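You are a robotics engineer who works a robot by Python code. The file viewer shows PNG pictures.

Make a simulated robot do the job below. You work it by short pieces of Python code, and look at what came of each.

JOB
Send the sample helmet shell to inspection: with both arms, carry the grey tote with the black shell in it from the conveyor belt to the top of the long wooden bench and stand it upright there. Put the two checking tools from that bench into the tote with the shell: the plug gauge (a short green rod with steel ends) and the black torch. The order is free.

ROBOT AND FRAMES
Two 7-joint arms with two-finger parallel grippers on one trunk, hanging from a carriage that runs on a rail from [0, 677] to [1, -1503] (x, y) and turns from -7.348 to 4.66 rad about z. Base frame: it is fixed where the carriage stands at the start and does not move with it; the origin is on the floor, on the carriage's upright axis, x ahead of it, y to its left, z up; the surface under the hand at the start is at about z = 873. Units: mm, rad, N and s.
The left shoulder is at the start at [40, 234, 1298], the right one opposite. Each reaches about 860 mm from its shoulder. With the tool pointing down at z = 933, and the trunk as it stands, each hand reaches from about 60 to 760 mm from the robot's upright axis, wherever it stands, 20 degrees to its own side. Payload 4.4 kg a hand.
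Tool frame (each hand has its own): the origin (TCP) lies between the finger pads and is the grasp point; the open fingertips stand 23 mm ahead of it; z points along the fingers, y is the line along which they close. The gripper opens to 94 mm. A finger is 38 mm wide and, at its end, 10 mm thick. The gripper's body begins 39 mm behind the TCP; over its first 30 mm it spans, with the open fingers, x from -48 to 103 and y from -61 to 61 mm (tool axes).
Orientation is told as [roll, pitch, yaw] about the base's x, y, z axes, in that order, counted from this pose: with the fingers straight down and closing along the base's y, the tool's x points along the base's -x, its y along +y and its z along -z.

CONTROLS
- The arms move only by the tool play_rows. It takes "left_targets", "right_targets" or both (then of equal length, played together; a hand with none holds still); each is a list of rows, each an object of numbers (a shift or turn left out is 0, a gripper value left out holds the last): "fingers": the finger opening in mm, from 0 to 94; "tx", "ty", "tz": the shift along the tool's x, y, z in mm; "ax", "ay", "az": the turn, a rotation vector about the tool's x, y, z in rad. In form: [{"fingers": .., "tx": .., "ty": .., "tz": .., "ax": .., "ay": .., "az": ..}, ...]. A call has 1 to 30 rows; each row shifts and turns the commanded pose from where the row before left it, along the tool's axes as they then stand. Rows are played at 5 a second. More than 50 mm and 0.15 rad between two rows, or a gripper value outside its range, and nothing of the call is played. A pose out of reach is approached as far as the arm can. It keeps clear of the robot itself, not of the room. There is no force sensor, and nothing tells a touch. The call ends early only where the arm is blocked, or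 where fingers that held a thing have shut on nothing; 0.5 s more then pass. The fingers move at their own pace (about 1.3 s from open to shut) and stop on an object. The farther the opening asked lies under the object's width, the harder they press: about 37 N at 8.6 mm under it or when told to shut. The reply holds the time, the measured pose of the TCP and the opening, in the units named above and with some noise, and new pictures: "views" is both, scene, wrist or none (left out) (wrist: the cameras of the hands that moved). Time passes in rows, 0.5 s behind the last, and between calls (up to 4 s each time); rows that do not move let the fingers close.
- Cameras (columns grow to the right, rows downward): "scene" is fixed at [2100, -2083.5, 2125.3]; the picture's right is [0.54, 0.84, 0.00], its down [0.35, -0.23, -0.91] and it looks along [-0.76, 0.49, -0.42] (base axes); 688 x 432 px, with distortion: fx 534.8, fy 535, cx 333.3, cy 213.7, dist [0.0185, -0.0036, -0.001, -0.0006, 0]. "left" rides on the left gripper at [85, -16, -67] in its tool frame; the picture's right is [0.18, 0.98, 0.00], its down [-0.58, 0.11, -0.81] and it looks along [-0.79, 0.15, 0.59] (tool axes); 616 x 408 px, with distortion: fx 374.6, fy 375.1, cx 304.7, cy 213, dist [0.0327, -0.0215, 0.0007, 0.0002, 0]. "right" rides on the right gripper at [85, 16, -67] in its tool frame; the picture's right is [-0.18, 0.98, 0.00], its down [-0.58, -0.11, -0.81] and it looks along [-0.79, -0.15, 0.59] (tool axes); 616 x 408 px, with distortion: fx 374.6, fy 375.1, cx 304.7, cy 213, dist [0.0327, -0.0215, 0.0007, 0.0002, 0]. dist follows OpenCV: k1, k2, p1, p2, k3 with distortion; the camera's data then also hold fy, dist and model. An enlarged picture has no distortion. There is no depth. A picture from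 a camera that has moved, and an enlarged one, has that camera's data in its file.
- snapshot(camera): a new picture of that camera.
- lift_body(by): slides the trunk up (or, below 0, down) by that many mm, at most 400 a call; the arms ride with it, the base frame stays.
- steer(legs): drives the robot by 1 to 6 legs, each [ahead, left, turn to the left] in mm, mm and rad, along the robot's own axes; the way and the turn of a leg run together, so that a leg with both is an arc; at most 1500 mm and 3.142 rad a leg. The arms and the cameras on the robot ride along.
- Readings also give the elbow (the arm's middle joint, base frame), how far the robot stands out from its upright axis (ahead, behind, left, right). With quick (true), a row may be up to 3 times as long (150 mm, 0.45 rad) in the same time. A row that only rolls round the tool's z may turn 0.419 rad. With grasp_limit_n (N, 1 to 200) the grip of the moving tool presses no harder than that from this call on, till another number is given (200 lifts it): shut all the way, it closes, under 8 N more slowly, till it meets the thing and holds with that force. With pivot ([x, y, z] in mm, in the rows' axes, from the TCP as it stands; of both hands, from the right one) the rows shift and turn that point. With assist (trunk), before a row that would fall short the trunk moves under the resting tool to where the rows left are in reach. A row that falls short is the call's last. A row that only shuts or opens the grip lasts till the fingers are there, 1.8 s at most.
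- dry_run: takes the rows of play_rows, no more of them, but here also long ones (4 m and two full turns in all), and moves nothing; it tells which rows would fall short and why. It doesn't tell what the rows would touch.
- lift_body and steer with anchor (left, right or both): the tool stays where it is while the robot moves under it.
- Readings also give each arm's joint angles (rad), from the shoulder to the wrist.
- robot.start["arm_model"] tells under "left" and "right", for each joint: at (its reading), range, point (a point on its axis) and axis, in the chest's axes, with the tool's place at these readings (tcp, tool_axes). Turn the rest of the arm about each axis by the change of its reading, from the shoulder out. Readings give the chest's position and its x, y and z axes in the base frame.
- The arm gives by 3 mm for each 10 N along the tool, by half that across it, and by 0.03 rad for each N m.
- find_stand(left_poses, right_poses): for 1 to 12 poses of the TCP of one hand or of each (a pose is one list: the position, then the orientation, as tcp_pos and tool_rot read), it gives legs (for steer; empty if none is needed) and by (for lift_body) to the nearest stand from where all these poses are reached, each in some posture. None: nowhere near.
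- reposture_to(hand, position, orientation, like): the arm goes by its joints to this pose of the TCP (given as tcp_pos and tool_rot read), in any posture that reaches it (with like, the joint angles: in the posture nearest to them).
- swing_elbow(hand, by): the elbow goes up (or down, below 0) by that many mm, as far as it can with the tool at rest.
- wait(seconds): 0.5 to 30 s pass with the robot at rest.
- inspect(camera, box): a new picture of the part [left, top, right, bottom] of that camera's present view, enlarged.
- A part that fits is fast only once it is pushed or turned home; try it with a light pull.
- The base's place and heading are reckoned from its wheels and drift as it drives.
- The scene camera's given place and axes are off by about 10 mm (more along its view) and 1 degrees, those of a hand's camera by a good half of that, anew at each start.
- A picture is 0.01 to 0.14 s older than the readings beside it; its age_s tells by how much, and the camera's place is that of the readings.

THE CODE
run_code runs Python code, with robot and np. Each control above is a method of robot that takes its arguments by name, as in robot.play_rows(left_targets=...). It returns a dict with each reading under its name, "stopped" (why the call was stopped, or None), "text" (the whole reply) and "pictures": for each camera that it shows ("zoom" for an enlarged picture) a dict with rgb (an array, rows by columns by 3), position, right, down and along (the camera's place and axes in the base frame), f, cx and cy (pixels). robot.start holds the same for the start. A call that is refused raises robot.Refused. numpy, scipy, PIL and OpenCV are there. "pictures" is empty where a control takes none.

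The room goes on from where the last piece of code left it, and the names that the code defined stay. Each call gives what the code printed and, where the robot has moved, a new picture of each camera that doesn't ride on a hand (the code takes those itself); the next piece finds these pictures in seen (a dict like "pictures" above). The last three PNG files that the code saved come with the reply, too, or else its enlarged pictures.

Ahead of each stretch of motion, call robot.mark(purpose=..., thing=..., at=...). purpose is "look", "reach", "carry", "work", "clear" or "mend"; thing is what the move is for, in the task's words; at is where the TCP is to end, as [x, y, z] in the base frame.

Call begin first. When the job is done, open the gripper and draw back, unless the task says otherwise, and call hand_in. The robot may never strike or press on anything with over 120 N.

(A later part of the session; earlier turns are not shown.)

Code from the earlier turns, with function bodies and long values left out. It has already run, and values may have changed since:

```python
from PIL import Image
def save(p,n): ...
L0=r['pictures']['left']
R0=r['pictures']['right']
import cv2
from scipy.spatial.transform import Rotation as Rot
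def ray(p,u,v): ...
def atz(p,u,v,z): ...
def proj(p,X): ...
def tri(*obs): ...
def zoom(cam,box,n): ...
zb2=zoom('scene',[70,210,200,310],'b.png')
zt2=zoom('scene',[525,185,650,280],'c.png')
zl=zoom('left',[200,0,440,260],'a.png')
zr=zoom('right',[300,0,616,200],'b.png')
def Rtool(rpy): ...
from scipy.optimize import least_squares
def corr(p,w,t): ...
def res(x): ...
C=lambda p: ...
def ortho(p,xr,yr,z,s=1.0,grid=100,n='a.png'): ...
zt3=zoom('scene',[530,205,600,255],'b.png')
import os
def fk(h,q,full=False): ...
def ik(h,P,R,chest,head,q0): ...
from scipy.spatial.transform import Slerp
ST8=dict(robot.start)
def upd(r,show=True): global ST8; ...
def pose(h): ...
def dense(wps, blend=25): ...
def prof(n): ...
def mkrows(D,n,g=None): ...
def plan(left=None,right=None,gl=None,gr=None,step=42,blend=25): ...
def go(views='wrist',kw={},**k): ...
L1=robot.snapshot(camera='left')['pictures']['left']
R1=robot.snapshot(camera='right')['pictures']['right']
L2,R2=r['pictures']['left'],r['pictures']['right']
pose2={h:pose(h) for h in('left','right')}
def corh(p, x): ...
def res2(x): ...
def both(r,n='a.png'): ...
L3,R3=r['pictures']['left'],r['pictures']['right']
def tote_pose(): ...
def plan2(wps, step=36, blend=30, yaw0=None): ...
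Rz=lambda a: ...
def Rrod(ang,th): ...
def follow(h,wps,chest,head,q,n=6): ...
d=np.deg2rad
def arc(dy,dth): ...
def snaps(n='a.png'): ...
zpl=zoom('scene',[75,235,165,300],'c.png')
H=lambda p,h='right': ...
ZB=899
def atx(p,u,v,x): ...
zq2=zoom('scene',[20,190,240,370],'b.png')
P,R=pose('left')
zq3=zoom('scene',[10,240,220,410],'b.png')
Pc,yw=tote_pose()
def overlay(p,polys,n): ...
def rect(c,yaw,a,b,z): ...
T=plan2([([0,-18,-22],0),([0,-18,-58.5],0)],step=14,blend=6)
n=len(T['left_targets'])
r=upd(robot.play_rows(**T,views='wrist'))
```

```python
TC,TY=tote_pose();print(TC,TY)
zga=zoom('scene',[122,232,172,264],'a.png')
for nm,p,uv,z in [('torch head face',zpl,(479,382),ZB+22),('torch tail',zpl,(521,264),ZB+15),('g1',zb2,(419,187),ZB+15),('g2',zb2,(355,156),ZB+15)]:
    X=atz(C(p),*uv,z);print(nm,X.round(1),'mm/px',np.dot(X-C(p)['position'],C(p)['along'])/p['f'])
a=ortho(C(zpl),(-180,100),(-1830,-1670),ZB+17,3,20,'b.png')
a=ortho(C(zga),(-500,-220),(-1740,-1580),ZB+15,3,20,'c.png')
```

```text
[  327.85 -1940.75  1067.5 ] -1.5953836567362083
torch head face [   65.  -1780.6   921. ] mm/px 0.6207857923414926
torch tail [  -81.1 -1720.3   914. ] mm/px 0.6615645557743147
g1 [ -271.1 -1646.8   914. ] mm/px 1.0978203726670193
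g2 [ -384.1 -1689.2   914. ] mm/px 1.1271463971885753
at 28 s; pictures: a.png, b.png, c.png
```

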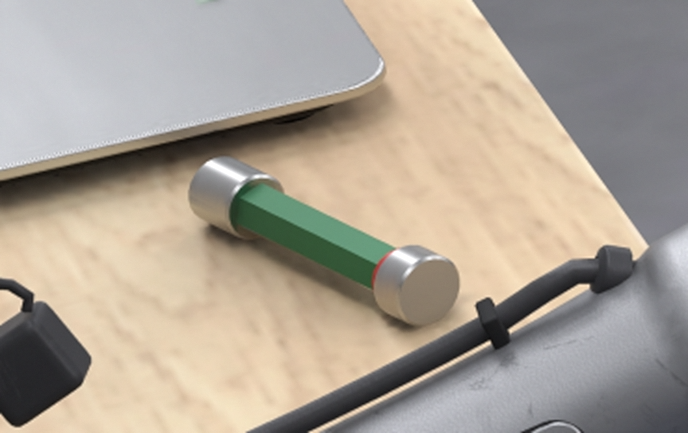

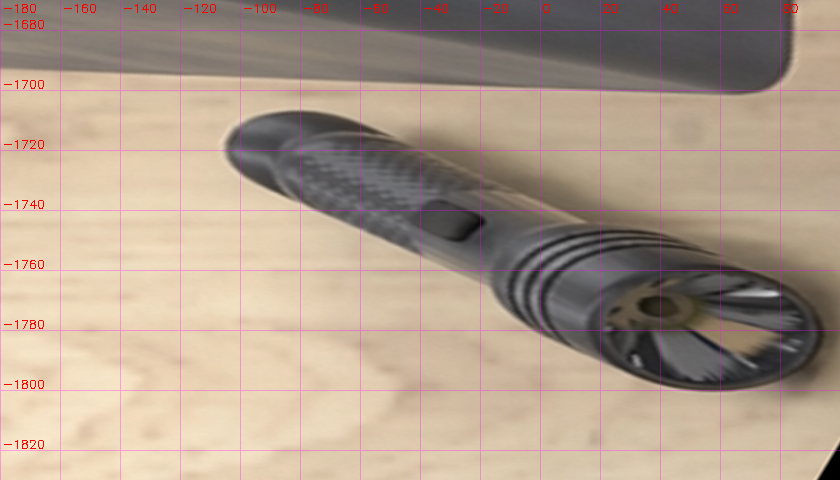

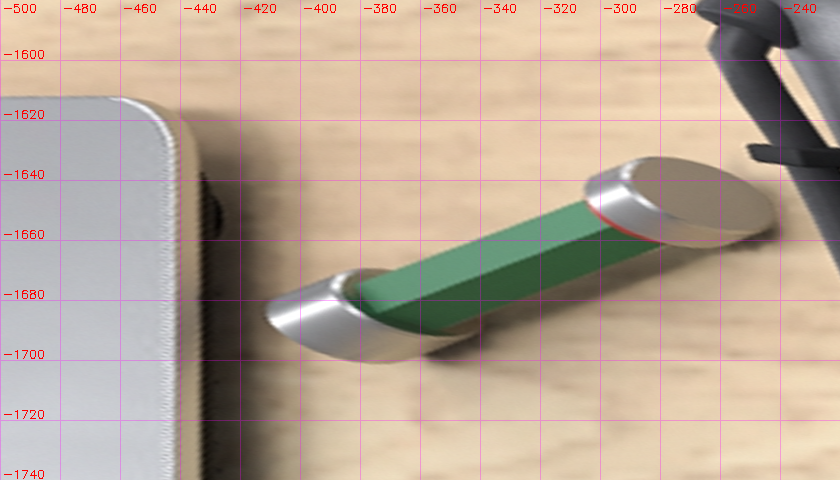

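```python
ims=[ortho(H(p,h),(560,890),(-30,410),877,1.1,50,'a.png') for p,h in((R0,'right'),(R1,'right'),(R2,'right'),(R3,'right'),(L0,'left'),(L1,'left'),(L2,'left'),(L3,'left'))]
im=np.vstack([np.hstack(ims[:4]),np.hstack(ims[4:])]);Image.fromarray((255*(im/255.)**0.7).astype('uint8')).save('a.png')
zh=zoom('scene',[570,215,688,340],'b.png');Image.fromarray((255*(zh['rgb']/255.)**0.55).astype('uint8')).save('b.png')
zi=zoom('right',[316,0,616,220],'c.png');Image.fromarray((255*(zi['rgb']/255.)**0.6).astype('uint8')).save('c.png')
```

```text
at 28 s; pictures: a.png, b.png, c.png
```

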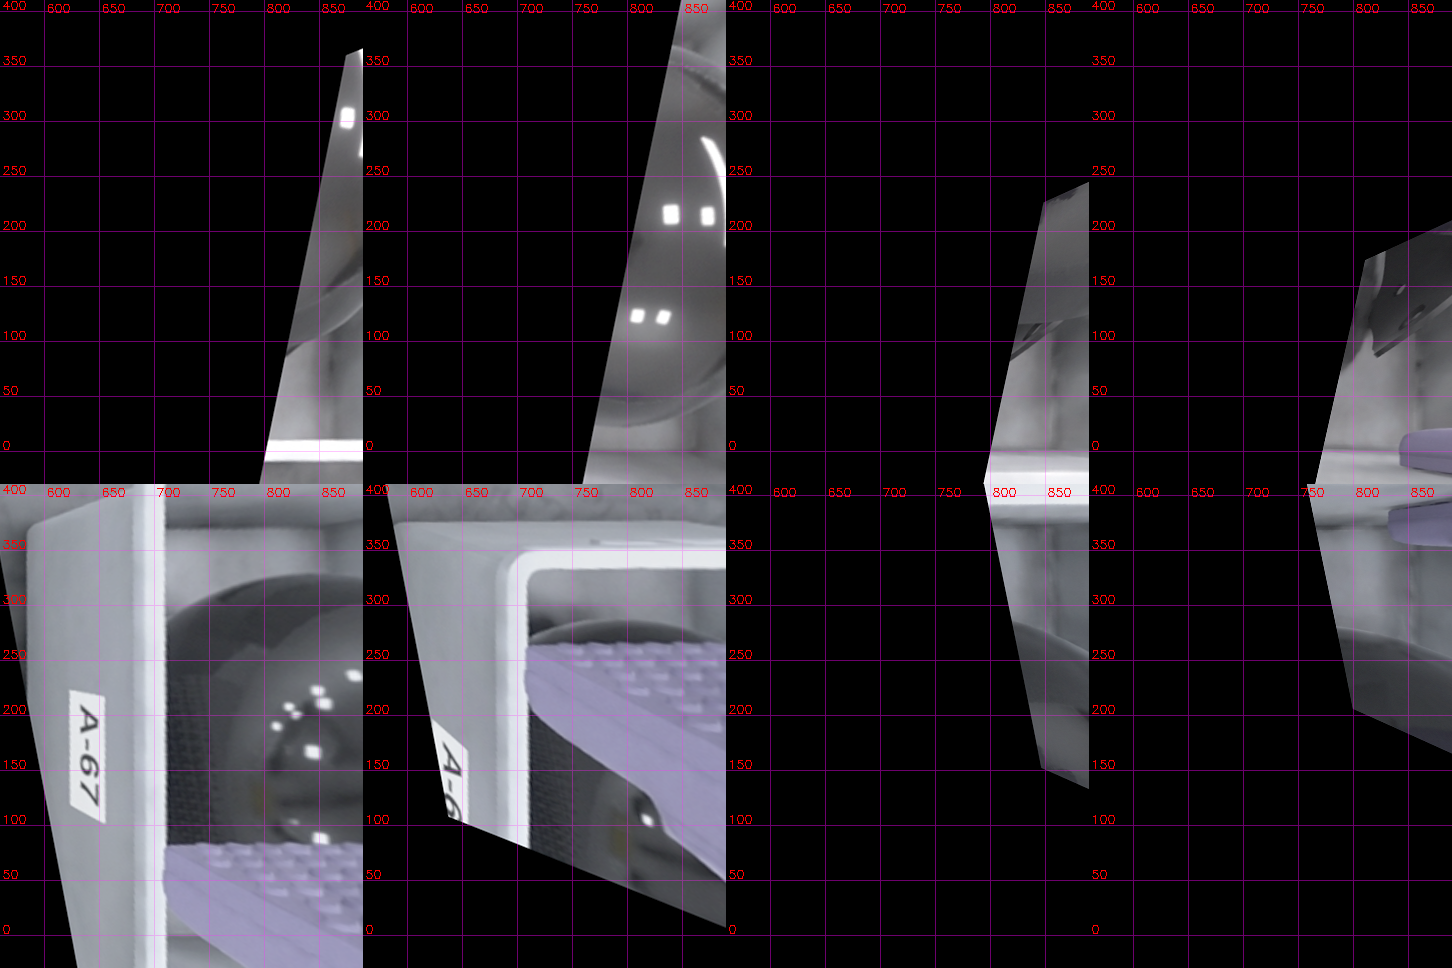

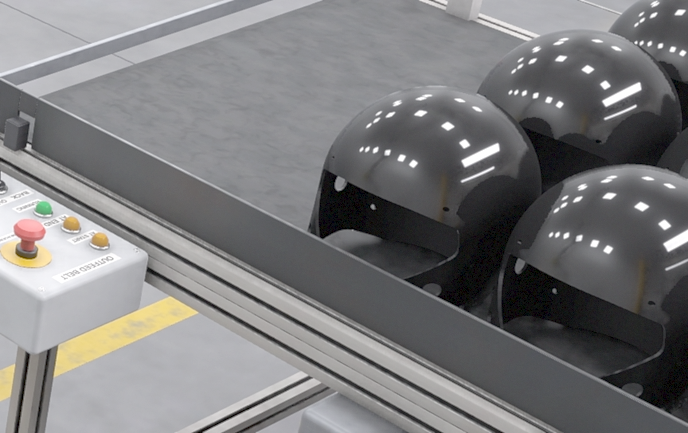

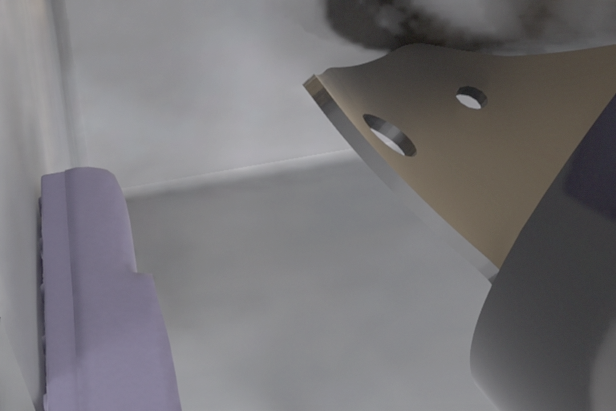

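```python
SIL=[(H(zl,'left'),[(205,130),(232,175),(241,215),(232,265),(200,308),(150,334),(100,342),(50,336)]),(H(L2,'left'),[(165,2),(150,50),(110,105),(60,145),(3,175)]),
(H(zr),[(245,25),(280,65),(340,105),(480,125),(560,118),(612,103)]),(H(R1),[(222,2),(240,45),(280,78),(340,92),(400,82),(455,50),(490,5)]),(H(R2),[(476,75),(510,125),(560,163),(610,188)]),
(C(zt2),[(212,168),(240,120),(290,87),(340,77),(390,88),(430,120),(450,165)])]
RS=[ray(p,u,v) for p,pts in SIL for u,v in pts]
def re(x):
    r=[]
    for o,d_ in RS:
        o2=(o-x[:3])/x[3:];d2=d_/x[3:];d2/=np.linalg.norm(d2);r.append((np.linalg.norm(np.cross(o2,d2))-1)*120)
    return r
s=least_squares(re,[724,188,985,112,130,125]);print(s.x,np.round(s.fun,1))
EL=s.x.copy()
```

```text
[ 720.542  182.99  1000.498  107.935  136.803  126.611] [ 0.8 -0.9 -0.5  0.6  1.5  0.4 -0.5 -1.7 -0.6 -0.3 -0.5  0.2  1.4 -7.8
 -6.6 -2.5  2.9  8.3 10.   9.9  9.6  5.4  0.5 -0.5  0.5 -0.1 -8.6 -4.3
 -1.8 -0.   0.7 -0.5 -3.6 -4.7 -5.4 -4.8 -2.5]
at 28 s; pictures: none, as the robot has not moved
```

```python
Pl,Rl=pose('left');Pr,Rr=pose('right')
RT=Rrod(d(-22.5),d(52))
mid=lambda A,B,t:Slerp([0,1],Rot.from_matrix([A,B]))(t).as_matrix()
wr=[(Pr+[0,5,85],Rr),([20,-1810,1140],mid(Rr,RT,.55)),([-76,-1722,990],RT)]
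wl=[(Pl+[0,5,85],Rl),([500,-1850,1260],Rl)]
T=plan(left=wl,right=wr,blend=18)
n=len(T['left_targets'])
for k in T: T[k].insert(0,{'fingers':46})
for row in T['right_targets'][6:]: row['fingers']=62
print(n,robot.dry_run(**T)['text'])
ch=np.array(ST8['chest position']);hd=-1.437
for o in follow('right',[(Pr,Rr)]+wr+[([-70,-1725,931],RT)],ch,hd,np.array(ST8['right_joint angles'])):print(o)
print(mkrows(dense([(Pr,Rr)]+wr,18),n)[1].round())
```

```text
21 every row is in reach
([1.49, 0.09, -1.69, 1.33, -1.74, 1.4, -1.7], 0.0, [-177.0, -1822.0, 1362.0])
([1.2, 0.65, -1.49, 2.09, -1.91, 1.06, -0.55], 0.0, [-387.0, -1771.0, 1283.0])
([0.3, 0.93, -1.17, 2.19, -2.72, 0.52, 0.25], 0.0, [-496.0, -1572.0, 1165.0])
([0.27, 0.86, -1.2, 2.01, -2.75, 0.41, 0.21], 0.0, [-476.0, -1567.0, 1141.0])
[[  135. -1936.  1068.]
 [  135. -1936.  1077.]
 [  135. -1934.  1102.]
 [  133. -1930.  1143.]
 [  121. -1917.  1152.]
 [  109. -1904.  1150.]
 [   97. -1891.  1149.]
 [   84. -1878.  1148.]
 [   72. -1865.  1146.]
 [   60. -1852.  1145.]
 [   47. -1839.  1143.]
 [   35. -1826.  1142.]
 [   22. -1813.  1139.]
 [   10. -1801.  1124.]
 [   -3. -1789.  1104.]
 [  -15. -1778.  1085.]
 [  -28. -1766.  1065.]
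 [  -41. -1754.  1045.]
 [  -53. -1743.  1026.]
 [  -66. -1731.  1006.]
 [  -73. -1724.   994.]
 [  -76. -1722.   990.]]
at 28 s; pictures: scene
```

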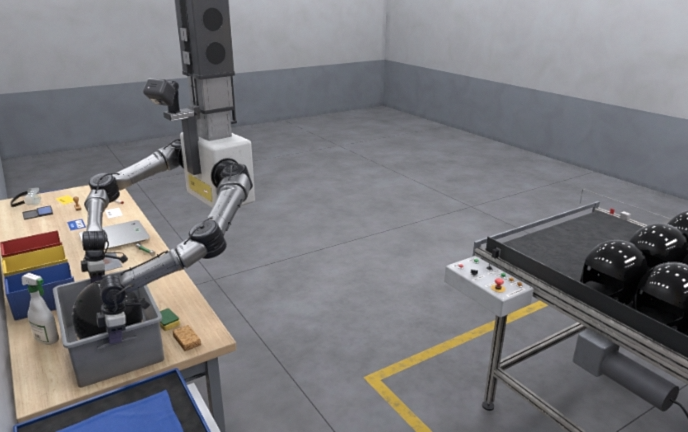

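```python
wr=[(Pr+[0,5,105],Rr),([20,-1810,1150],mid(Rr,RT,.55)),([-76,-1722,990],RT)]
T=plan(left=wl,right=wr,blend=40)
for row in T['right_targets'][6:]: row['fingers']=62
_,Pp,Rp=mkrows(dense([(Pr,Rr)]+wr,40),len(T['left_targets']));print(Pp[:6].round(),[(Rp[0].inv()*x).magnitude().round(3) for x in Rp[:6]])
assert 'every row' in robot.dry_run(**T)['text']
robot.mark(purpose='clear',thing='grey tote',at=[500,-1850,1260])
r=upd(robot.play_rows(left_targets=[{'fingers':46}],right_targets=[{'fingers':46}]))
robot.mark(purpose='reach',thing='black torch',at=[-70,-1725,931])
r=upd(robot.play_rows(**T,views='wrist'));R6=r['pictures']['right'];save(R6,'a.png')
zq5=zoom('scene',[10,190,240,410],'b.png')
```

```text
Traceback (most recent call last):
  File "code31", line 5, in <module>
    _,Pp,Rp=mkrows(dense([(Pr,Rr)]+wr,40),len(T['left_targets']));print(Pp[:6].round(),[(Rp[0].inv()*x).magnitude().round(3) for x in Rp[:6]])
                                                                                        ^^^^^^^^^^^^^^^^^^^^^^^^^^^^^^^^^
AttributeError: 'float' object has no attribute 'round'
at 28 s; pictures: none, as the robot has not moved
```

```python
print(Pp[:6].round(),[round((Rp[0].inv()*x).magnitude(),3) for x in Rp[:6]])
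assert 'every row' in robot.dry_run(**T)['text']
assert all(abs(p[0]-Pr[0])<6 for p in Pp[:8] if p[2]<1115)
robot.mark(purpose='clear',thing='grey tote',at=[500,-1850,1260])
r=upd(robot.play_rows(left_targets=[{'fingers':46}],right_targets=[{'fingers':46}]))
assert r['left_finger_gap']>40 and r['right_finger_gap']>40
robot.mark(purpose='reach',thing='black torch',at=[-70,-1725,931])
r=upd(robot.play_rows(**T,views='wrist'));R6=r['pictures']['right'];save(R6,'a.png')
zq5=zoom('scene',[10,190,240,410],'b.png')
```

```text
[[  135. -1936.  1068.]
 [  135. -1936.  1077.]
 [  135. -1934.  1102.]
 [  133. -1930.  1143.]
 [  122. -1918.  1167.]
 [  109. -1904.  1168.]] [0.0, 0.0, 0.002, 0.021, 0.13, 0.255]
time: 29.4
left_tcp_pos: [518.8, -1945.7, 1062.1]
left_tool_rot: [-0.02, -0.115, -1.608]
left_finger_gap: 45.8
left_joint angles: [1.295, 0.838, -1.607, 1.08, 1.532, -1.157, 0.077]
left_elbow: [527.6, -1614.3, 1318.0]
right_tcp_pos: [136.3, -1936.9, 1067.7]
right_tool_rot: [0.0, -0.118, -1.608]
right_finger_gap: 46.0
right_joint angles: [1.365, 0.035, -1.758, 1.194, -1.817, 1.293, -1.745]
right_elbow: [-158.6, -1811.6, 1313.6]
left joints allow a turn about the tool's z of: [2.967, -2.793]
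right joints allow a turn about the tool's z of: [5.236, -1.222]
trunk travel left (down, up): [-534.0, 236.0]
robot x, y, heading: [0.2, -1379.4, -1.444]
stands out: [674.0, 94.0, 559.0, 297.0]
chest position: [1.4, -1380.0, 1395.7]
chest axes: [[0.1333, -0.9911, 0.0], [0.9911, 0.1333, 0.0001], [-0.0001, 0.0, 1.0]]
time: 34.2
left_tcp_pos: [498.8, -1850.4, 1257.9]
left_tool_rot: [-0.02, -0.115, -1.608]
left_finger_gap: 45.8
left_joint angles: [1.614, 1.168, -1.567, 1.67, 1.576, -1.499, 0.33]
left_elbow: [590.3, -1516.6, 1405.6]
right_tcp_pos: [-72.3, -1719.2, 992.5]
right_tool_rot: [0.002, 0.9, 2.742]
right_finger_gap: 61.9
right_joint angles: [0.302, 0.922, -1.171, 2.197, -2.756, 0.552, 0.288]
right_elbow: [-493.1, -1570.6, 1163.9]
left joints allow a turn about the tool's z of: [3.316, -2.618]
right joints allow a turn about the tool's z of: [4.014, -3.316]
trunk travel left (down, up): [-534.0, 236.0]
robot x, y, heading: [0.2, -1379.4, -1.444]
stands out: [577.0, 94.0, 635.0, 591.0]
chest position: [1.3, -1379.9, 1396.0]
chest axes: [[0.1333, -0.9911, 0.0], [0.9911, 0.1333, 0.0], [0.0, 0.0, 1.0]]
at 34 s; pictures: scene, a.png, b.png
```

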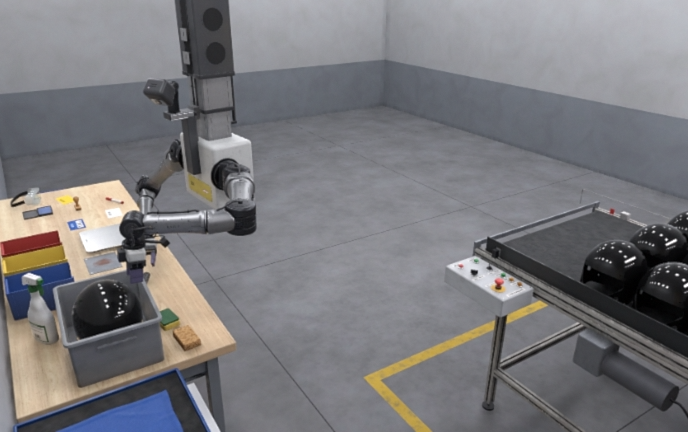

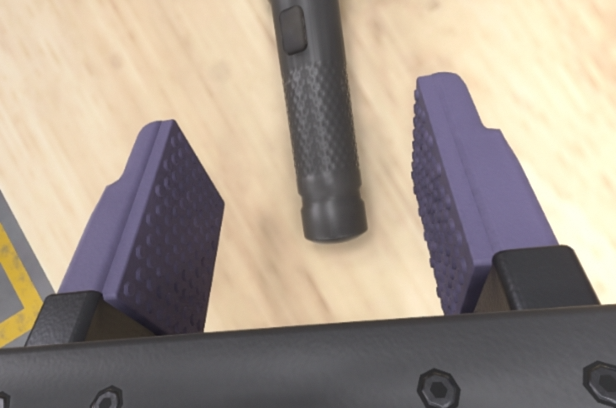

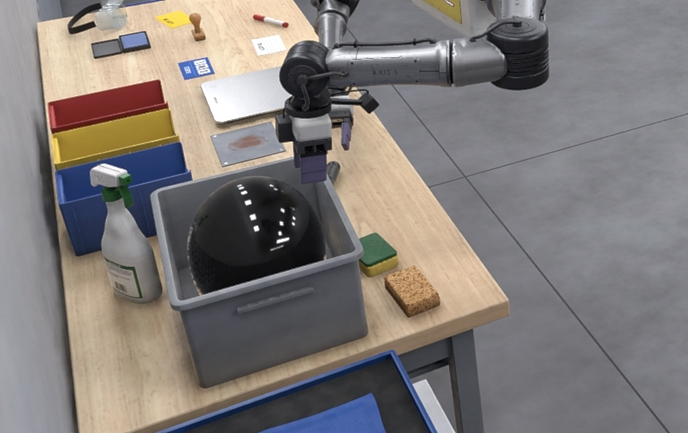

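```python
for u,v in [(303,232),(367,228),(283,80),(348,80),(272,3),(339,3)]:print(atz(H(R6),u,v,ZB+15).round(1))
print('switch',tri((H(R6),292,29),(C(zpl),504,303)))
ortho(H(R6),(-180,100),(-1830,-1670),ZB+15,3,20,'a.png');
print(pose('right'))
```

```text
[  -79.5 -1702.7   914. ]
[  -92.8 -1730.2   914. ]
[  -12.1 -1730.9   914. ]
[  -28.8 -1756.8   914. ]
[   21.4 -1744.5   914. ]
[    3.4 -1770.6   914. ]
switch (array([   -3.1, -1746.4,   932.4]), [np.float64(1.0), np.float64(1.0)])
(array([  -72.3, -1719.2,   992.5]), array([[ 0.573, -0.39 ,  0.721],
       [-0.242, -0.921, -0.307],
       [ 0.783,  0.001, -0.622]]))
at 34 s; pictures: a.png
```

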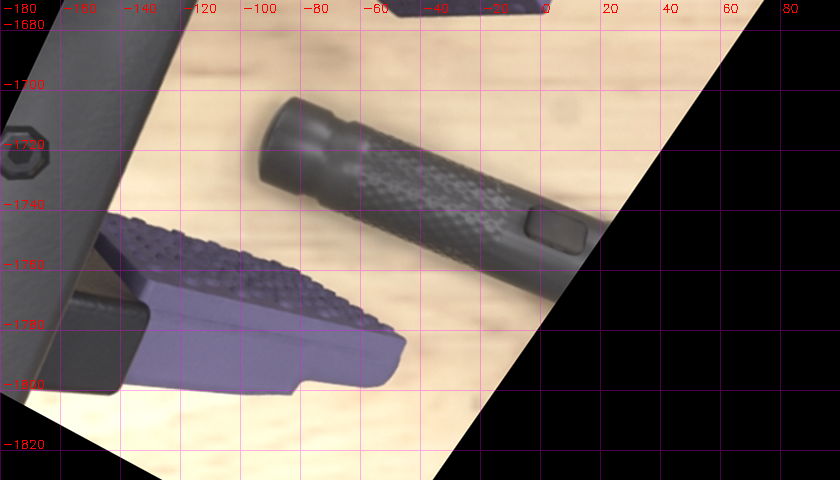

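```python
P,R=pose('right')
T=plan(right=[([-72.5,-1722.2,932],R)],step=24);T['right_targets'].append({'fingers':0})
r=upd(robot.play_rows(**T,views='wrist'));R7=r['pictures']['right'];save(R7,'a.png')
GP,GR=pose('right')
```

```text
time: 36.4
left_tcp_pos: [498.8, -1850.4, 1258.0]
left_tool_rot: [-0.02, -0.115, -1.608]
left_finger_gap: 45.8
left_joint angles: [1.614, 1.169, -1.567, 1.67, 1.574, -1.499, 0.33]
left_elbow: [590.3, -1516.6, 1405.6]
right_tcp_pos: [-71.6, -1723.1, 932.0]
right_tool_rot: [0.004, 0.9, 2.744]
right_finger_gap: 29.3
right_joint angles: [0.161, 0.826, -1.061, 2.011, -2.646, 0.45, 0.04]
right_elbow: [-471.9, -1545.3, 1129.1]
right joints allow a turn about the tool's z of: [4.189, -3.316]
trunk travel left (down, up): [-534.0, 236.0]
robot x, y, heading: [0.2, -1379.4, -1.444]
stands out: [577.0, 94.0, 635.0, 570.0]
chest position: [1.3, -1380.0, 1396.2]
chest axes: [[0.1333, -0.9911, 0.0], [0.9911, 0.1333, 0.0], [0.0, 0.0, 1.0]]
at 36 s; pictures: scene, a.png
```

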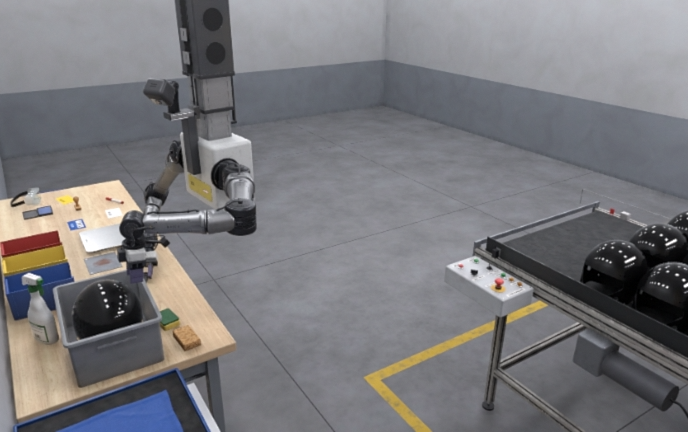

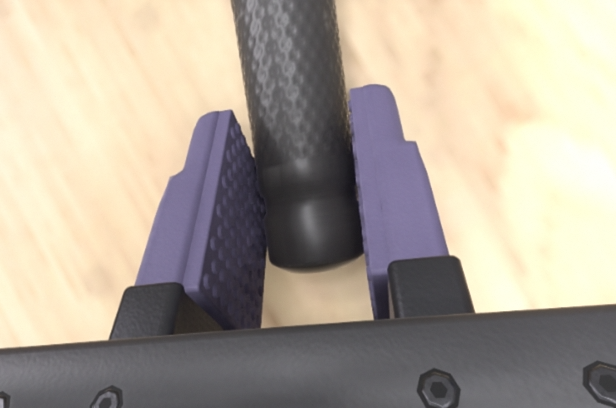

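```python
def boxpts(x,y,z,st=6):
    g=[np.linspace(a,b,max(2,int((b-a)/st)+1)) for a,b in(x,y,z)];P=np.stack(np.meshgrid(*g),-1).reshape(-1,3)
    return P[np.any([np.isin(P[:,k],(g[k][0],g[k][-1])) for k in range(3)],0)]
def cyl(A,B,r):
    A,B=np.array(A,float),np.array(B,float);u=(B-A)/np.linalg.norm(B-A);e=np.cross(u,[0,0,1]);e/=np.linalg.norm(e);f=np.cross(u,e)
    return np.array([A+(B-A)*t+r*(np.cos(a)*e+np.sin(a)*f) for t in np.linspace(0,1,max(2,int(np.linalg.norm(B-A)/7))) for a in np.linspace(0,6.283,20)])
def handpts(g):
    return {'fing':np.vstack([boxpts((-19,19),sorted((s*g/2,s*(g/2+11))),(3,23)) for s in(1,-1)]+[boxpts((-19,19),sorted((s*g/2,s*(g/2+16))),(-39,3)) for s in(1,-1)]),
            'body':np.vstack([boxpts((-26,26),(-61,61),(-55,-39)),boxpts((-30,30),(-61,61),(-100,-55)),boxpts((-48,-30),(-25,25),(-100,-50))]),
            'cam':boxpts((72,105),(-5,38),(-90,-50))}
def clear(W):
    Q=(W-[TC[0],TC[1],0])@Rz(TY);f,l,z=Q.T;t=np.clip((z-903)/176,0,1)
    din=np.minimum(135+4*t-abs(f),185+3.5*t-abs(l));dxy=np.where(din>0,din,np.maximum(-din-13,0))
    wall=np.hypot(dxy,np.maximum(z-1079,0))
    e=np.stack([(f+4)/110,(l+5)/137,np.maximum(z-1027,0)/127],1);k=np.linalg.norm(e,axis=1);sh=(k-1)*k/np.linalg.norm(e/[110,137,127],axis=1)
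    bo=np.hypot(np.maximum(np.hypot(W[:,0]-185,W[:,1]+2150)-58,0),np.maximum(z-1175,0))
    return np.array([wall.min(),sh.min(),bo.min(),z.min()-903])
def report(P,R,parts):
    for k,v in parts.items():print('  ',k,'wall,shell,bottle,floor',clear(P+v@R.T).round())
def tw(f,l,z): return np.r_[(np.array([TC[0],TC[1],0])+Rz(TY)@[f,l,0])[:2],z]
A=np.array([-87,-1716,914.5]);B=np.array([65,-1780,922.]);u=(B-A)/np.linalg.norm(B-A)
torch=(np.vstack([cyl(A,B-45*u,15.5),cyl(B-45*u,B,24)])-GP)@GR
print((A-GP)@GR,(B-GP)@GR)
for be,f,l,z,yw in[(15,-100,-152,1060,0),(20,-98,-150,1063,0),(24,-96,-148,1070,0),(20,-98,-146,1063,-8)]:
    R=Rrod(TY+d(yw),-d(be));P=tw(f,l,z);print(be,f,l,z,P.round());report(P,R,dict(handpts(42),tool=torch))
```

```text
[-24.243  -0.574  -2.4  ] [ 84.15   -0.918 122.127]
15 -100 -152 1060 [  178. -1837.  1060.]
   fing wall,shell,bottle,floor [  0.  11. 226. 130.]
   body wall,shell,bottle,floor [ 12.  -3. 200. 188.]
   cam wall,shell,bottle,floor [  2.  18. 130. 178.]
   tool wall,shell,bottle,floor [  2.  -4. 184.   7.]
20 -98 -150 1063 [  180. -1839.  1063.]
   fing wall,shell,bottle,floor [  1.   9. 222. 132.]
   body wall,shell,bottle,floor [ 12.  -7. 190. 188.]
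   cam wall,shell,bottle,floor [  0.  14. 123. 171.]
   tool wall,shell,bottle,floor [  4.  -1. 193.   8.]
24 -96 -148 1070 [  182. -1841.  1070.]
   fing wall,shell,bottle,floor [  3.   8. 218. 138.]
   body wall,shell,bottle,floor [ 16.  -8. 183. 192.]
   cam wall,shell,bottle,floor [  2.  12. 118. 170.]
   tool wall,shell,bottle,floor [  7.   1. 201.  14.]
20 -98 -146 1063 [  184. -1839.  1063.]
   fing wall,shell,bottle,floor [  2.   5. 218. 132.]
   body wall,shell,bottle,floor [ 12. -11. 186. 188.]
   cam wall,shell,bottle,floor [  0.  23. 125. 171.]
   tool wall,shell,bottle,floor [  5.   0. 194.   8.]
at 36 s; pictures: none, as the robot has not moved
```

```python
from scipy.optimize import minimize
def mk(x): return tw(*x[:3]),Rrod(TY+d(x[3]),-d(x[4]))@Rot.from_euler('x',d(x[5])).as_matrix()
def optim(x0,tool,g,gap):
    pts=np.vstack(list(handpts(g).values())+[tool])
    def cost(x):
        P,R=mk(x);c=clear(P+pts@R.T);c2=clear(P+[0,0,50]+tool@R.T);c3=clear(P+[0,0,100]+tool@R.T)
        v=np.r_[c[0],c[1],c[2]-15,c2[:2],c3[:2]]
        return np.log(np.exp(-v/1.5).sum())*1.5+0.8*abs(c[3]-gap)+0.002*x[5]**2
    x0=np.array(x0,float);s=minimize(cost,x0,method='Nelder-Mead',options=dict(maxfev=700,initial_simplex=np.vstack([x0,x0+np.diag([5,5,5,10,6,6])])))
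    return s.x
for x0 in([-95,-150,1066,0,18,0],[-95,-150,1070,-15,24,0],[-95,-130,1066,-60,25,0],[-80,-135,1070,-135,25,0],[-70,-150,1066,180,20,0],[95,-150,1066,180,18,0],[70,-150,1066,0,20,0]):
    x=optim(x0,torch,40,6);P,R=mk(x);print(x.round(1),P.round());report(P,R,dict(handpts(40),tool=torch))
```

```text
[-107.8 -162.5 1061.7    8.2   23.6    2.6] [  168. -1829.  1062.]
   fing wall,shell,bottle,floor [  0.  26. 230. 129.]
   body wall,shell,bottle,floor [  6.   8. 195. 181.]
   cam wall,shell,bottle,floor [  0.   8. 131. 161.]
   tool wall,shell,bottle,floor [  0.  13. 213.   6.]
[ -76.7 -162.  1059.5  -34.    35.9    4.1] [  168. -1860.  1060.]
   fing wall,shell,bottle,floor [  0.   9. 181. 125.]
   body wall,shell,bottle,floor [  0.   8. 133. 169.]
   cam wall,shell,bottle,floor [  9.  70. 146. 133.]
   tool wall,shell,bottle,floor [  9.   8. 205.   6.]
[ -96.  -153.8 1059.7  -62.9   35.2    1. ] [  176. -1841.  1060.]
   fing wall,shell,bottle,floor [  0.  10. 204. 127.]
   body wall,shell,bottle,floor [  0.  20. 169. 173.]
   cam wall,shell,bottle,floor [ 29.  97. 220. 136.]
   tool wall,shell,bottle,floor [ 11.  18. 225.   6.]
[-102.8 -154.6 1059.2  -90.1   36.3    0.7] [  176. -1834.  1059.]
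   fing wall,shell,bottle,floor [  0.  12. 221. 126.]
   body wall,shell,bottle,floor [  0.  43. 198. 172.]
   cam wall,shell,bottle,floor [ 41. 123. 270. 134.]
   tool wall,shell,bottle,floor [ 11.  20. 231.   6.]
[-100.8 -151.3 1059.6  143.3   35.6   -1.9] [  179. -1836.  1060.]
   fing wall,shell,bottle,floor [  0.  15. 214. 126.]
   body wall,shell,bottle,floor [  0.  10. 224. 171.]
   cam wall,shell,bottle,floor [  0.  49. 311. 136.]
   tool wall,shell,bottle,floor [  9.  21. 225.   6.]
[  98.9 -159.7 1061.6  200.6   27.5   -6.3] [  166. -2036.  1062.]
   fing wall,shell,bottle,floor [  0.  21.  28. 127.]
   body wall,shell,bottle,floor [  3.   8.  36. 175.]
   cam wall,shell,bottle,floor [  0.  28. 143. 154.]
   tool wall,shell,bottle,floor [ 6. 17. 23.  6.]
[  70.1 -150.1 1061.7   12.6   22.9    0.2] [  176. -2007.  1062.]
   fing wall,shell,bottle,floor [  0.  -4.  51. 130.]
   body wall,shell,bottle,floor [  8.   3.  17. 184.]
   cam wall,shell,bottle,floor [  1.  85.   0. 164.]
   tool wall,shell,bottle,floor [14. 13. 33.  6.]
at 36 s; pictures: none, as the robot has not moved
```

```python
def clear(W):
    Q=(W-[TC[0],TC[1],0])@Rz(TY);f,l,z=Q.T;t=np.clip((z-903)/176,0,1)
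    din=np.minimum(135+4*t-abs(f),185+3.5*t-abs(l));dz=z-1079
    wall=np.where((din>0)&(dz>0),np.hypot(din,dz),np.maximum(din,dz))
    e=np.stack([(f+4)/110,(l+5)/137,np.maximum(z-1027,0)/125],1);k=np.linalg.norm(e,axis=1);sh=(k-1)*k/np.linalg.norm(e/[110,137,125],axis=1)
    bo=np.hypot(np.maximum(np.hypot(W[:,0]-185,W[:,1]+2150)-58,0),np.maximum(z-1175,0))
    return np.array([wall.min(),sh.min(),bo.min(),z.min()-903])
for x0 in([-95,-150,1066,0,18,0],[-90,-140,1070,-25,24,0],[-90,-135,1066,-60,25,0],[-95,-135,1066,-90,28,0],[-85,-135,1070,-135,28,0],[-70,-150,1066,180,20,0]):
    x=optim(x0,torch,38,6);P,R=mk(x);print(x.round(1),P.round());report(P,R,dict(handpts(38),tool=torch))
```

```text
[-103.9 -152.2 1061.7    7.7   23.8    2.5] [  178. -1833.  1062.]
   fing wall,shell,bottle,floor [ -1.  17. 225. 129.]
   body wall,shell,bottle,floor [  5.  -0. 190. 181.]
   cam wall,shell,bottle,floor [  8.  -0. 126. 160.]
   tool wall,shell,bottle,floor [ -1.   3. 209.   6.]
[ -82.2 -146.7 1059.   -34.4   14.7    5.9] [  183. -1855.  1059.]
   fing wall,shell,bottle,floor [ -2.   0. 195. 126.]
   body wall,shell,bottle,floor [  5.   1. 162. 181.]
   cam wall,shell,bottle,floor [ -2.  63. 154. 174.]
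   tool wall,shell,bottle,floor [ -2.   0. 167.   6.]
[-103.  -143.9 1057.9  -29.2   13.     5.3] [  187. -1834.  1058.]
   fing wall,shell,bottle,floor [  0.   8. 218. 126.]
   body wall,shell,bottle,floor [  5.   2. 187. 181.]
   cam wall,shell,bottle,floor [  0.  56. 163. 176.]
   tool wall,shell,bottle,floor [  2.   3. 183.   6.]
[-100.8 -123.4 1059.7  -53.9   15.7    3.6] [  207. -1837.  1060.]
   fing wall,shell,bottle,floor [ -2.  -3. 212. 128.]
   body wall,shell,bottle,floor [  7.  -3. 178. 183.]
   cam wall,shell,bottle,floor [ -2.  65. 197. 174.]
   tool wall,shell,bottle,floor [  6.   4. 198.   6.]
[ -85.6 -135.  1060.2 -121.2   17.9   -5.1] [  195. -1852.  1060.]
   fing wall,shell,bottle,floor [ 11.  -2. 200. 127.]
   body wall,shell,bottle,floor [  5.  26. 178. 181.]
   cam wall,shell,bottle,floor [ -4. 113. 284. 172.]
   tool wall,shell,bottle,floor [ -4.  -5. 214.   6.]
[ -70.6 -156.3 1059.9  179.7   16.8    2.6] [  173. -1866.  1060.]
   fing wall,shell,bottle,floor [ -3.  -3. 200. 128.]
   body wall,shell,bottle,floor [ 12.   0. 193. 184.]
   cam wall,shell,bottle,floor [ -3.  75. 308. 173.]
   tool wall,shell,bottle,floor [ -2.  14. 190.   6.]
at 36 s; pictures: none, as the robot has not moved
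```

```python
P,R=pose2['left'];q=H(L2,'left')
for u,v in [(8,279),(592,315)]:
    o,d_=ray(q,u,v);o=(o-P)@R;d_=d_@R;print(o+d_*(-39-o[2])/d_[2])
def handpts(g):
    return {'fing':np.vstack([boxpts((-19,19),sorted((s*g/2,s*(g/2+11))),(3,23)) for s in(1,-1)]+[boxpts((-19,19),sorted((s*g/2,s*(g/2+15))),(-39,3)) for s in(1,-1)]),
            'body':np.vstack([boxpts((-26,26),(-58,58),(-55,-39)),boxpts((-30,30),(-58,58),(-100,-55)),boxpts((-48,-30),(-25,25),(-100,-50))]),
            'cam':boxpts((76,103),(-2,34),(-92,-57))}
for gap in (10,18):
  for x0 in([-95,-150,1070,0,20,0],[-90,-140,1070,-25,18,0]):
    x=optim(x0,torch,38,gap);P,R=mk(x);print(x.round(1),P.round());report(P,R,dict(handpts(38),tool=torch))
```

```text
[ 19.259 -50.368 -39.   ]
[ 21.558  53.314 -39.   ]
[-103.  -151.2 1065.7    9.8   26.5    4. ] [  179. -1834.  1066.]
   fing wall,shell,bottle,floor [  1.  17. 222. 132.]
   body wall,shell,bottle,floor [  6.   1. 185. 182.]
   cam wall,shell,bottle,floor [ 16.   1. 123. 166.]
   tool wall,shell,bottle,floor [  1.   4. 215.  10.]
[ -96.1 -138.6 1064.7  -39.5   19.2    3.2] [  192. -1841.  1065.]
   fing wall,shell,bottle,floor [  4.   4. 206. 132.]
   body wall,shell,bottle,floor [ 11.   4. 170. 187.]
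   cam wall,shell,bottle,floor [  4.  69. 171. 180.]
   tool wall,shell,bottle,floor [  4.   5. 193.  10.]
[-103.  -150.1 1073.8    8.3   24.    -2.1] [  180. -1834.  1074.]
   fing wall,shell,bottle,floor [  2.  19. 222. 141.]
   body wall,shell,bottle,floor [ 21.   3. 188. 194.]
   cam wall,shell,bottle,floor [ 25.   3. 124. 181.]
   tool wall,shell,bottle,floor [  2.   7. 208.  18.]
[ -92.5 -141.7 1073.7  -37.    23.4    1.1] [  188. -1845.  1074.]
   fing wall,shell,bottle,floor [  6.   6. 201. 141.]
   body wall,shell,bottle,floor [ 19.   6. 159. 195.]
   cam wall,shell,bottle,floor [  6.  69. 159. 182.]
   tool wall,shell,bottle,floor [  6.   8. 200.  18.]
at 36 s; pictures: none, as the robot has not moved
```

```python
from scipy.optimize import differential_evolution
import time
def handpts(g):
    return {'fing':np.vstack([boxpts((-19,19),sorted((s*g/2,s*(g/2+11))),(3,23),9) for s in(1,-1)]+[boxpts((-19,19),sorted((s*g/2,s*(g/2+15))),(-39,3),9) for s in(1,-1)]),
            'body':np.vstack([boxpts((-23,23),(-54,54),(-55,-39),10),boxpts((-29,29),(-55,55),(-100,-55),12),boxpts((-48,-30),(-25,25),(-100,-50),12)]),
            'cam':boxpts((76,103),(-2,34),(-92,-57),11)}
def optim(bounds,tool,g,gap,w=0.8):
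    pts=np.vstack(list(handpts(g).values())+[tool])
    def cost(x):
        P,R=mk(x);W=P+tool@R.T;c=clear(P+pts@R.T)
        v=np.r_[c[0],c[1],c[2]-15]
        return -v.min()+w*abs(c[3]-gap)+0.002*x[5]**2
    return differential_evolution(cost,bounds,maxiter=70,popsize=10,seed=0,polish=False,tol=1e-3).x
t0=time.time()
for yb in((-20,30),(-80,-20)):
    x=optim([(-120,-50),(-170,-110),(1050,1090),yb,(0,42),(-15,15)],torch,38,10);P,R=mk(x);print(x.round(1),P.round(),time.time()-t0);report(P,R,dict(handpts(38),tool=torch))
```

```text
[-100.2 -151.6 1065.6    0.6   23.2    1.5] [  179. -1837.  1066.] 1.0007069110870361
   fing wall,shell,bottle,floor [  3.  14. 222. 133.]
   body wall,shell,bottle,floor [ 12.   3. 189. 188.]
   cam wall,shell,bottle,floor [  3.  20. 124. 174.]
   tool wall,shell,bottle,floor [  3.   3. 203.  10.]
[ -96.4 -141.7 1064.7  -32.3   18.8    2.8] [  189. -1841.  1065.] 1.9986183643341064
   fing wall,shell,bottle,floor [  5.   5. 208. 132.]
   body wall,shell,bottle,floor [ 13.   5. 173. 189.]
   cam wall,shell,bottle,floor [  5.  63. 158. 181.]
   tool wall,shell,bottle,floor [  5.   5. 191.  10.]
at 36 s; pictures: none, as the robot has not moved
```

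```python
print('brow ends',[atx(C(zt3),283,153,630).round(),atx(C(zt3),545,258,805).round()])
print('cheek tip',tri((H(R3),460,46),(H(R2),432,-2)))
def clear(W):
    Q=(W-[TC[0],TC[1],0])@Rz(TY);f,l,z=Q.T;t=np.clip((z-903)/176,0,1)
    din=np.minimum(135+4*t-abs(f),185+3.5*t-abs(l));dz=z-1079
    din=np.where(din<-60,-din-13,din)
    wall=np.where((din>0)&(dz>0),np.hypot(din,dz),np.maximum(din,dz))
    e=np.stack([(f+4)/110,(l+5)/137,np.maximum(z-1027,0)/125],1);k=np.linalg.norm(e,axis=1);sh=(k-1)*k/np.linalg.norm(e/[110,137,125],axis=1)
    sh=np.maximum(sh,np.minimum(1030-z,-118-l))
    bo=np.hypot(np.maximum(np.hypot(W[:,0]-185,W[:,1]+2150)-58,0),np.maximum(z-1175,0))
    return np.array([wall.min(),sh.min(),bo.min(),z.min()-903])
for yb in((-20,30),(-60,-20)):
    x=optim([(-120,-50),(-170,-110),(1050,1090),yb,(0,30),(-15,15)],torch,38,9);P,R=mk(x);print(x.round(1),P.round());report(P,R,dict(handpts(38),tool=torch))
```

```text
brow ends [array([ 630.,  105., 1005.]), array([ 805.,   91., 1015.])]
cheek tip (array([790.9,  72.8, 915.2]), [np.float64(0.3), np.float64(0.3)])
[ -97.1 -148.7 1050.4   -0.2    0.5    0.6] [  182. -1840.  1050.]
   fing wall,shell,bottle,floor [  5.   7. 233. 124.]
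   body wall,shell,bottle,floor [ 10.   5. 222. 186.]
   cam wall,shell,bottle,floor [ 28.  29. 148. 203.]
   tool wall,shell,bottle,floor [  5.   5. 151.   9.]
[ -99.5 -141.  1059.8  -26.9   11.5    5. ] [  189. -1838.  1060.]
   fing wall,shell,bottle,floor [  5.   5. 217. 128.]
   body wall,shell,bottle,floor [ 10.   5. 190. 186.]
   cam wall,shell,bottle,floor [ 13.  58. 160. 189.]
   tool wall,shell,bottle,floor [  5.   8. 177.   9.]
at 36 s; pictures: none, as the robot has not moved
```

```python
def chk(wps,parts,blend=30,n=28,start=None):
    _,Pp,Rp=mkrows(dense([start or pose('right')]+wps,blend),n)
    hp=np.vstack([v for k,v in parts.items() if k!='tool'])
    for P,R in zip(Pp,Rp.as_matrix()):print(P.round(),'hand',clear(P+hp@R.T).round(),'tool',clear(P+parts['tool']@R.T).round() if 'tool' in parts else '')
PD,RD=mk([-96,-146,1060,-12,12,2])
PE=tw(-142,-136,1250);PM=tw(-140,-138,1165)
w1=[(GP+[-5,0,70],GR),([10,-1750,1235],mid(GR,RD,.6)),(PE+[-45,8,15],RD),(PE,RD)]
chk(w1,dict(handpts(30),tool=torch),40,20)
print();w2=[(PM,RD),(PD,RD)];chk(w2,dict(handpts(30),tool=torch),20,14,(PE,RD))
T=plan(right=w1,blend=40);print(len(T['right_targets']),robot.dry_run(**T)['text'])
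```

```text
[  -72. -1723.   932.] hand [169. 281. 401.  -0.] tool [ 60. 165. 313.  -7.]
[  -72. -1723.   939.] hand [169. 281. 401.   7.] tool [ 60. 166. 313.   0.]
[  -73. -1723.   962.] hand [169. 282. 401.  30.] tool [ 60. 166. 313.  22.]
[  -71. -1724.   999.] hand [167. 281. 399.  66.] tool [ 59. 165. 309.  57.]
[  -64. -1727.  1034.] hand [158. 275. 388. 100.] tool [ 55. 159. 299.  85.]
[  -55. -1730.  1061.] hand [147. 266. 374. 126.] tool [ 50. 151. 289. 103.]
[  -45. -1733.  1087.] hand [137. 258. 361. 150.] tool [-34. 144. 281. 119.]
[  -36. -1736.  1112.] hand [131. 252. 350. 175.] tool [-25. 138. 273. 135.]
[  -26. -1739.  1137.] hand [130. 248. 341. 200.] tool [ -9. 136. 267. 151.]
[  -17. -1742.  1162.] hand [134. 246. 334. 226.] tool [  7. 135. 262. 167.]
[   -7. -1745.  1187.] hand [142. 245. 330. 251.] tool [ 23. 137. 258. 183.]
[    3. -1748.  1210.] hand [151. 244. 325. 275.] tool [ 31. 139. 254. 197.]
[   18. -1752.  1228.] hand [156. 240. 316. 293.] tool [ 41. 137. 250. 207.]
[   37. -1757.  1239.] hand [156. 230. 303. 306.] tool [ 36. 129. 244. 211.]
[   59. -1763.  1245.] hand [147. 216. 288. 314.] tool [ 35. 118. 238. 211.]
[   81. -1769.  1250.] hand [151. 201. 273. 320.] tool [ 34. 107. 233. 210.]
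[  105. -1775.  1255.] hand [150. 187. 259. 325.] tool [ 34.  96. 230. 210.]
[  131. -1782.  1259.] hand [152. 172. 246. 328.] tool [ 34.  82. 228. 210.]
[  167. -1790.  1256.] hand [150. 149. 229. 326.] tool [ 33.  58. 223. 206.]
[  188. -1794.  1252.] hand [145. 135. 220. 321.] tool [ 36.  41. 220. 200.]
[  195. -1795.  1250.] hand [144. 130. 217. 320.] tool [ 39.  36. 219. 199.]

[  195. -1795.  1250.] hand [144. 130. 217. 320.] tool [ 39.  36. 219. 199.]
[  195. -1796.  1247.] hand [140. 127. 215. 316.] tool [ 36.  34. 219. 195.]
[  195. -1796.  1236.] hand [130. 120. 210. 306.] tool [ 29.  29. 219. 185.]
[  195. -1796.  1219.] hand [113. 107. 203. 289.] tool [ 22.  21. 218. 168.]
[  194. -1797.  1202.] hand [ 96.  95. 196. 272.] tool [ 18.  15. 218. 151.]
[  194. -1798.  1185.] hand [ 79.  84. 191. 255.] tool [ 13.  11. 217. 134.]
[  193. -1800.  1168.] hand [ 63.  73. 185. 238.] tool [ 13.   7. 215. 117.]
[  192. -1804.  1152.] hand [ 47.  62. 178. 221.] tool [  9.   6. 211. 100.]
[  191. -1810.  1136.] hand [ 33.  50. 170. 205.] tool [  6.   6. 205.  84.]
[  189. -1816.  1120.] hand [ 19.  40. 161. 189.] tool [  4.   6. 198.  68.]
[  188. -1823.  1104.] hand [  6.  30. 154. 174.] tool [  3.   6. 192.  53.]
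[  187. -1829.  1088.] hand [  3.  22. 148. 158.] tool [  2.   6. 185.  37.]
[  185. -1836.  1073.] hand [  9.  10. 142. 142.] tool [  1.   7. 179.  21.]
[  185. -1840.  1063.] hand [  8.   2. 138. 133.] tool [  5.   7. 175.  12.]
[  184. -1841.  1060.] hand [  8.   0. 137. 130.] tool [  6.   8. 173.   9.]
19 every row is in reach
at 36 s; pictures: scene
```

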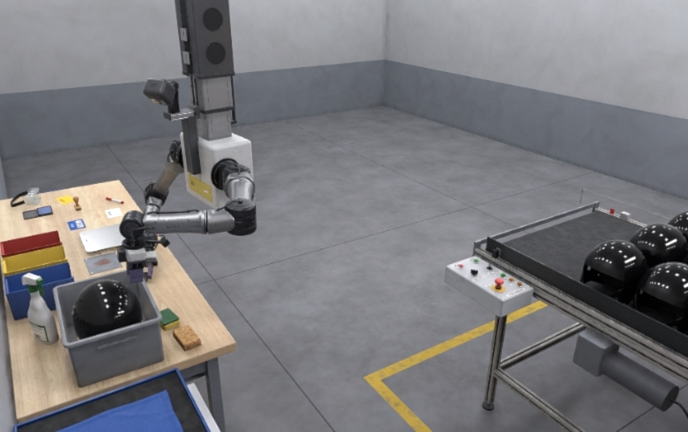

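```python
PD,RD=mk([-97,-148,1063,-10,15,2]);PE,RE=mk([-110,-143,1258,-10,27,1]);PM=tw(-108,-144,1150)
w2=[(PM,RE),(PD,RD)];chk(w2,dict(handpts(30),tool=torch),20,12,(PE,RE))
w1=[(GP+[-5,0,70],GR),([-15,-1745,1235],mid(GR,RE,.55)),(PE+[-45,12,15],mid(GR,RE,.93)),(PE,RE)]
print();chk(w1,dict(handpts(30),tool=torch),40,16)
T=plan(right=w1,blend=40);t=robot.dry_run(**T)['text'];print(t)
if 'every row' in t:
    robot.mark(purpose='carry',thing='black torch',at=PD.round().tolist())
    r=upd(robot.play_rows(**T,views='wrist'));R8=r['pictures']['right'];save(R8,'a.png')
    zq6=zoom('scene',[60,200,200,320],'b.png')
```

```text
[  188. -1827.  1258.] hand [151. 125. 174. 325.] tool [ 37.  37. 222. 202.]
[  188. -1827.  1254.] hand [147. 122. 171. 321.] tool [ 34.  35. 222. 198.]
[  187. -1828.  1242.] hand [135. 112. 166. 309.] tool [ 26.  28. 222. 186.]
[  187. -1828.  1221.] hand [114.  96. 157. 289.] tool [ 21.  20. 221. 166.]
[  187. -1828.  1201.] hand [ 94.  81. 147. 268.] tool [ 18.  14. 221. 145.]
[  187. -1829.  1181.] hand [ 74.  68. 140. 248.] tool [ 16.  11. 220. 125.]
[  186. -1829.  1160.] hand [ 55.  55. 135. 228.] tool [ 17.  10. 218. 104.]
[  186. -1831.  1140.] hand [ 36.  43. 133. 207.] tool [ 16.   9. 214.  84.]
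[  185. -1833.  1120.] hand [ 20.  33. 133. 187.] tool [ 14.   6. 206.  64.]
[  184. -1836.  1099.] hand [  9.  23. 133. 168.] tool [ 10.   6. 197.  44.]
[  183. -1838.  1079.] hand [  8.  11. 133. 148.] tool [  5.   7. 188.  25.]
[  182. -1840.  1067.] hand [  7.   4. 133. 136.] tool [  5.   7. 183.  14.]
[  182. -1840.  1063.] hand [  6.   2. 133. 132.] tool [  5.   7. 181.  10.]

[  -72. -1723.   932.] hand [169. 281. 401.  -0.] tool [ 60. 165. 313.  -7.]
[  -72. -1723.   942.] hand [169. 281. 401.  10.] tool [ 60. 166. 313.   3.]
[  -73. -1723.   971.] hand [169. 282. 401.  39.] tool [ 61. 167. 313.  32.]
[  -70. -1725.  1021.] hand [164. 280. 394.  87.] tool [ 59. 165. 306.  74.]
[  -61. -1729.  1060.] hand [154. 273. 376. 124.] tool [ 55. 158. 296.  99.]
[  -52. -1732.  1094.] hand [145. 266. 359. 157.] tool [ 53. 152. 288. 119.]
[  -43. -1735.  1128.] hand [142. 262. 346. 190.] tool [ 52. 149. 282. 139.]
[  -34. -1738.  1161.] hand [147. 262. 337. 224.] tool [ 53. 151. 278. 160.]
[  -25. -1742.  1195.] hand [159. 263. 330. 259.] tool [ 61. 155. 276. 181.]
[  -11. -1747.  1223.] hand [168. 261. 321. 288.] tool [ 66. 155. 272. 198.]
[   14. -1758.  1240.] hand [167. 246. 299. 308.] tool [ 39. 144. 261. 205.]
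[   46. -1772.  1250.] hand [161. 223. 271. 317.] tool [ 31. 124. 248. 207.]
[   79. -1787.  1258.] hand [156. 200. 244. 324.] tool [ 33. 104. 237. 209.]
[  113. -1802.  1264.] hand [155. 178. 220. 331.] tool [ 35.  84. 228. 211.]
[  151. -1816.  1265.] hand [156. 151. 194. 332.] tool [ 35.  61. 223. 210.]
[  178. -1825.  1260.] hand [152. 132. 179. 327.] tool [ 36.  43. 222. 204.]
[  188. -1827.  1258.] hand [151. 125. 174. 325.] tool [ 37.  37. 222. 202.]
every row is in reach
time: 40.7
left_tcp_pos: [498.8, -1850.4, 1258.0]
left_tool_rot: [-0.02, -0.115, -1.608]
left_finger_gap: 45.8
left_joint angles: [1.614, 1.168, -1.569, 1.67, 1.574, -1.497, 0.33]
left_elbow: [591.6, -1518.8, 1406.0]
right_tcp_pos: [187.5, -1827.7, 1257.7]
right_tool_rot: [-0.018, -0.474, 1.374]
right_finger_gap: 29.5
right_joint angles: [1.377, -0.024, -1.267, 1.288, -1.37, 1.758, 1.688]
right_elbow: [-138.4, -1807.4, 1335.3]
right joints allow a turn about the tool's z of: [2.094, -4.712]
trunk travel left (down, up): [-534.0, 236.0]
robot x, y, heading: [0.2, -1379.4, -1.444]
stands out: [596.0, 94.0, 635.0, 296.0]
chest position: [0.9, -1379.2, 1398.4]
chest axes: [[0.1332, -0.9911, -0.0001], [0.9911, 0.1332, 0.0], [0.0, -0.0001, 1.0]]
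at 41 s; pictures: scene, a.png, b.png
```

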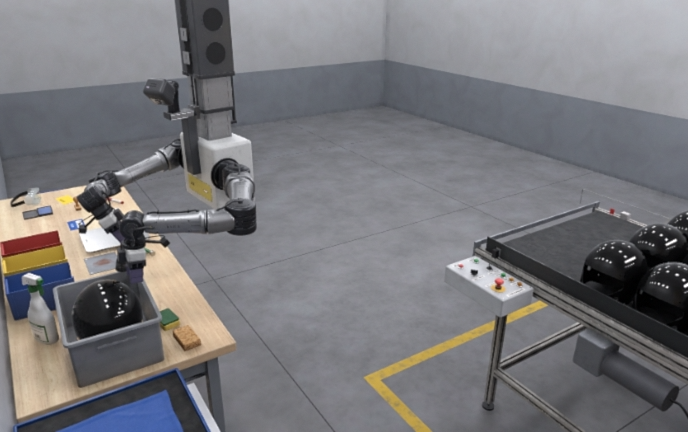

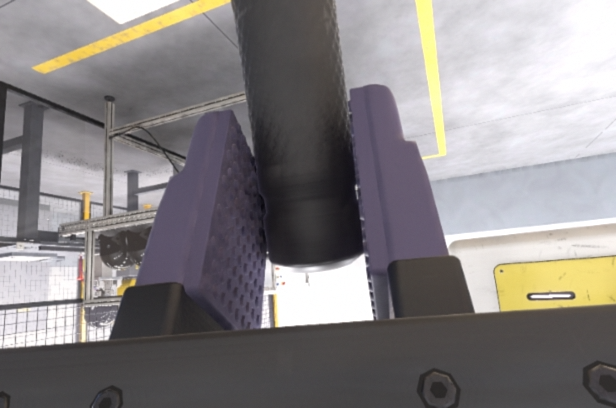

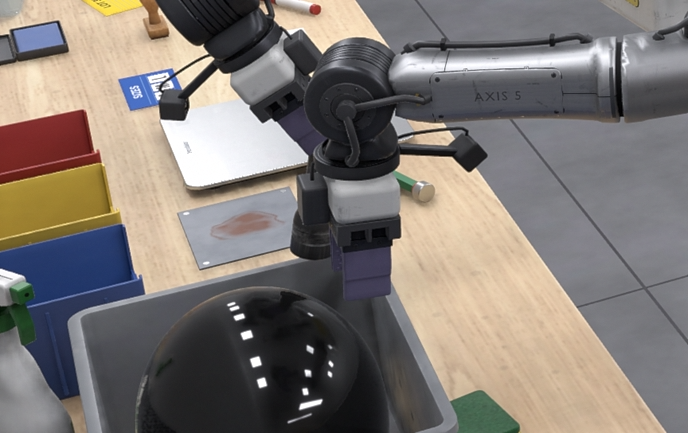

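```python
P,R=pose('right');W=P+torch@R.T
overlay(C(zq6),[(rect(TC,TY,151,200.5,1079),(255,0,0)),(rect(TC,TY,139,188.5,1079),(255,0,0)),(W[-20:],(0,255,0))],'a.png')
T=plan(right=w2,blend=20,step=26);print(len(T['right_targets']),robot.dry_run(**T)['text'])
```

```text
10 every row is in reach
at 41 s; pictures: scene, a.png
```

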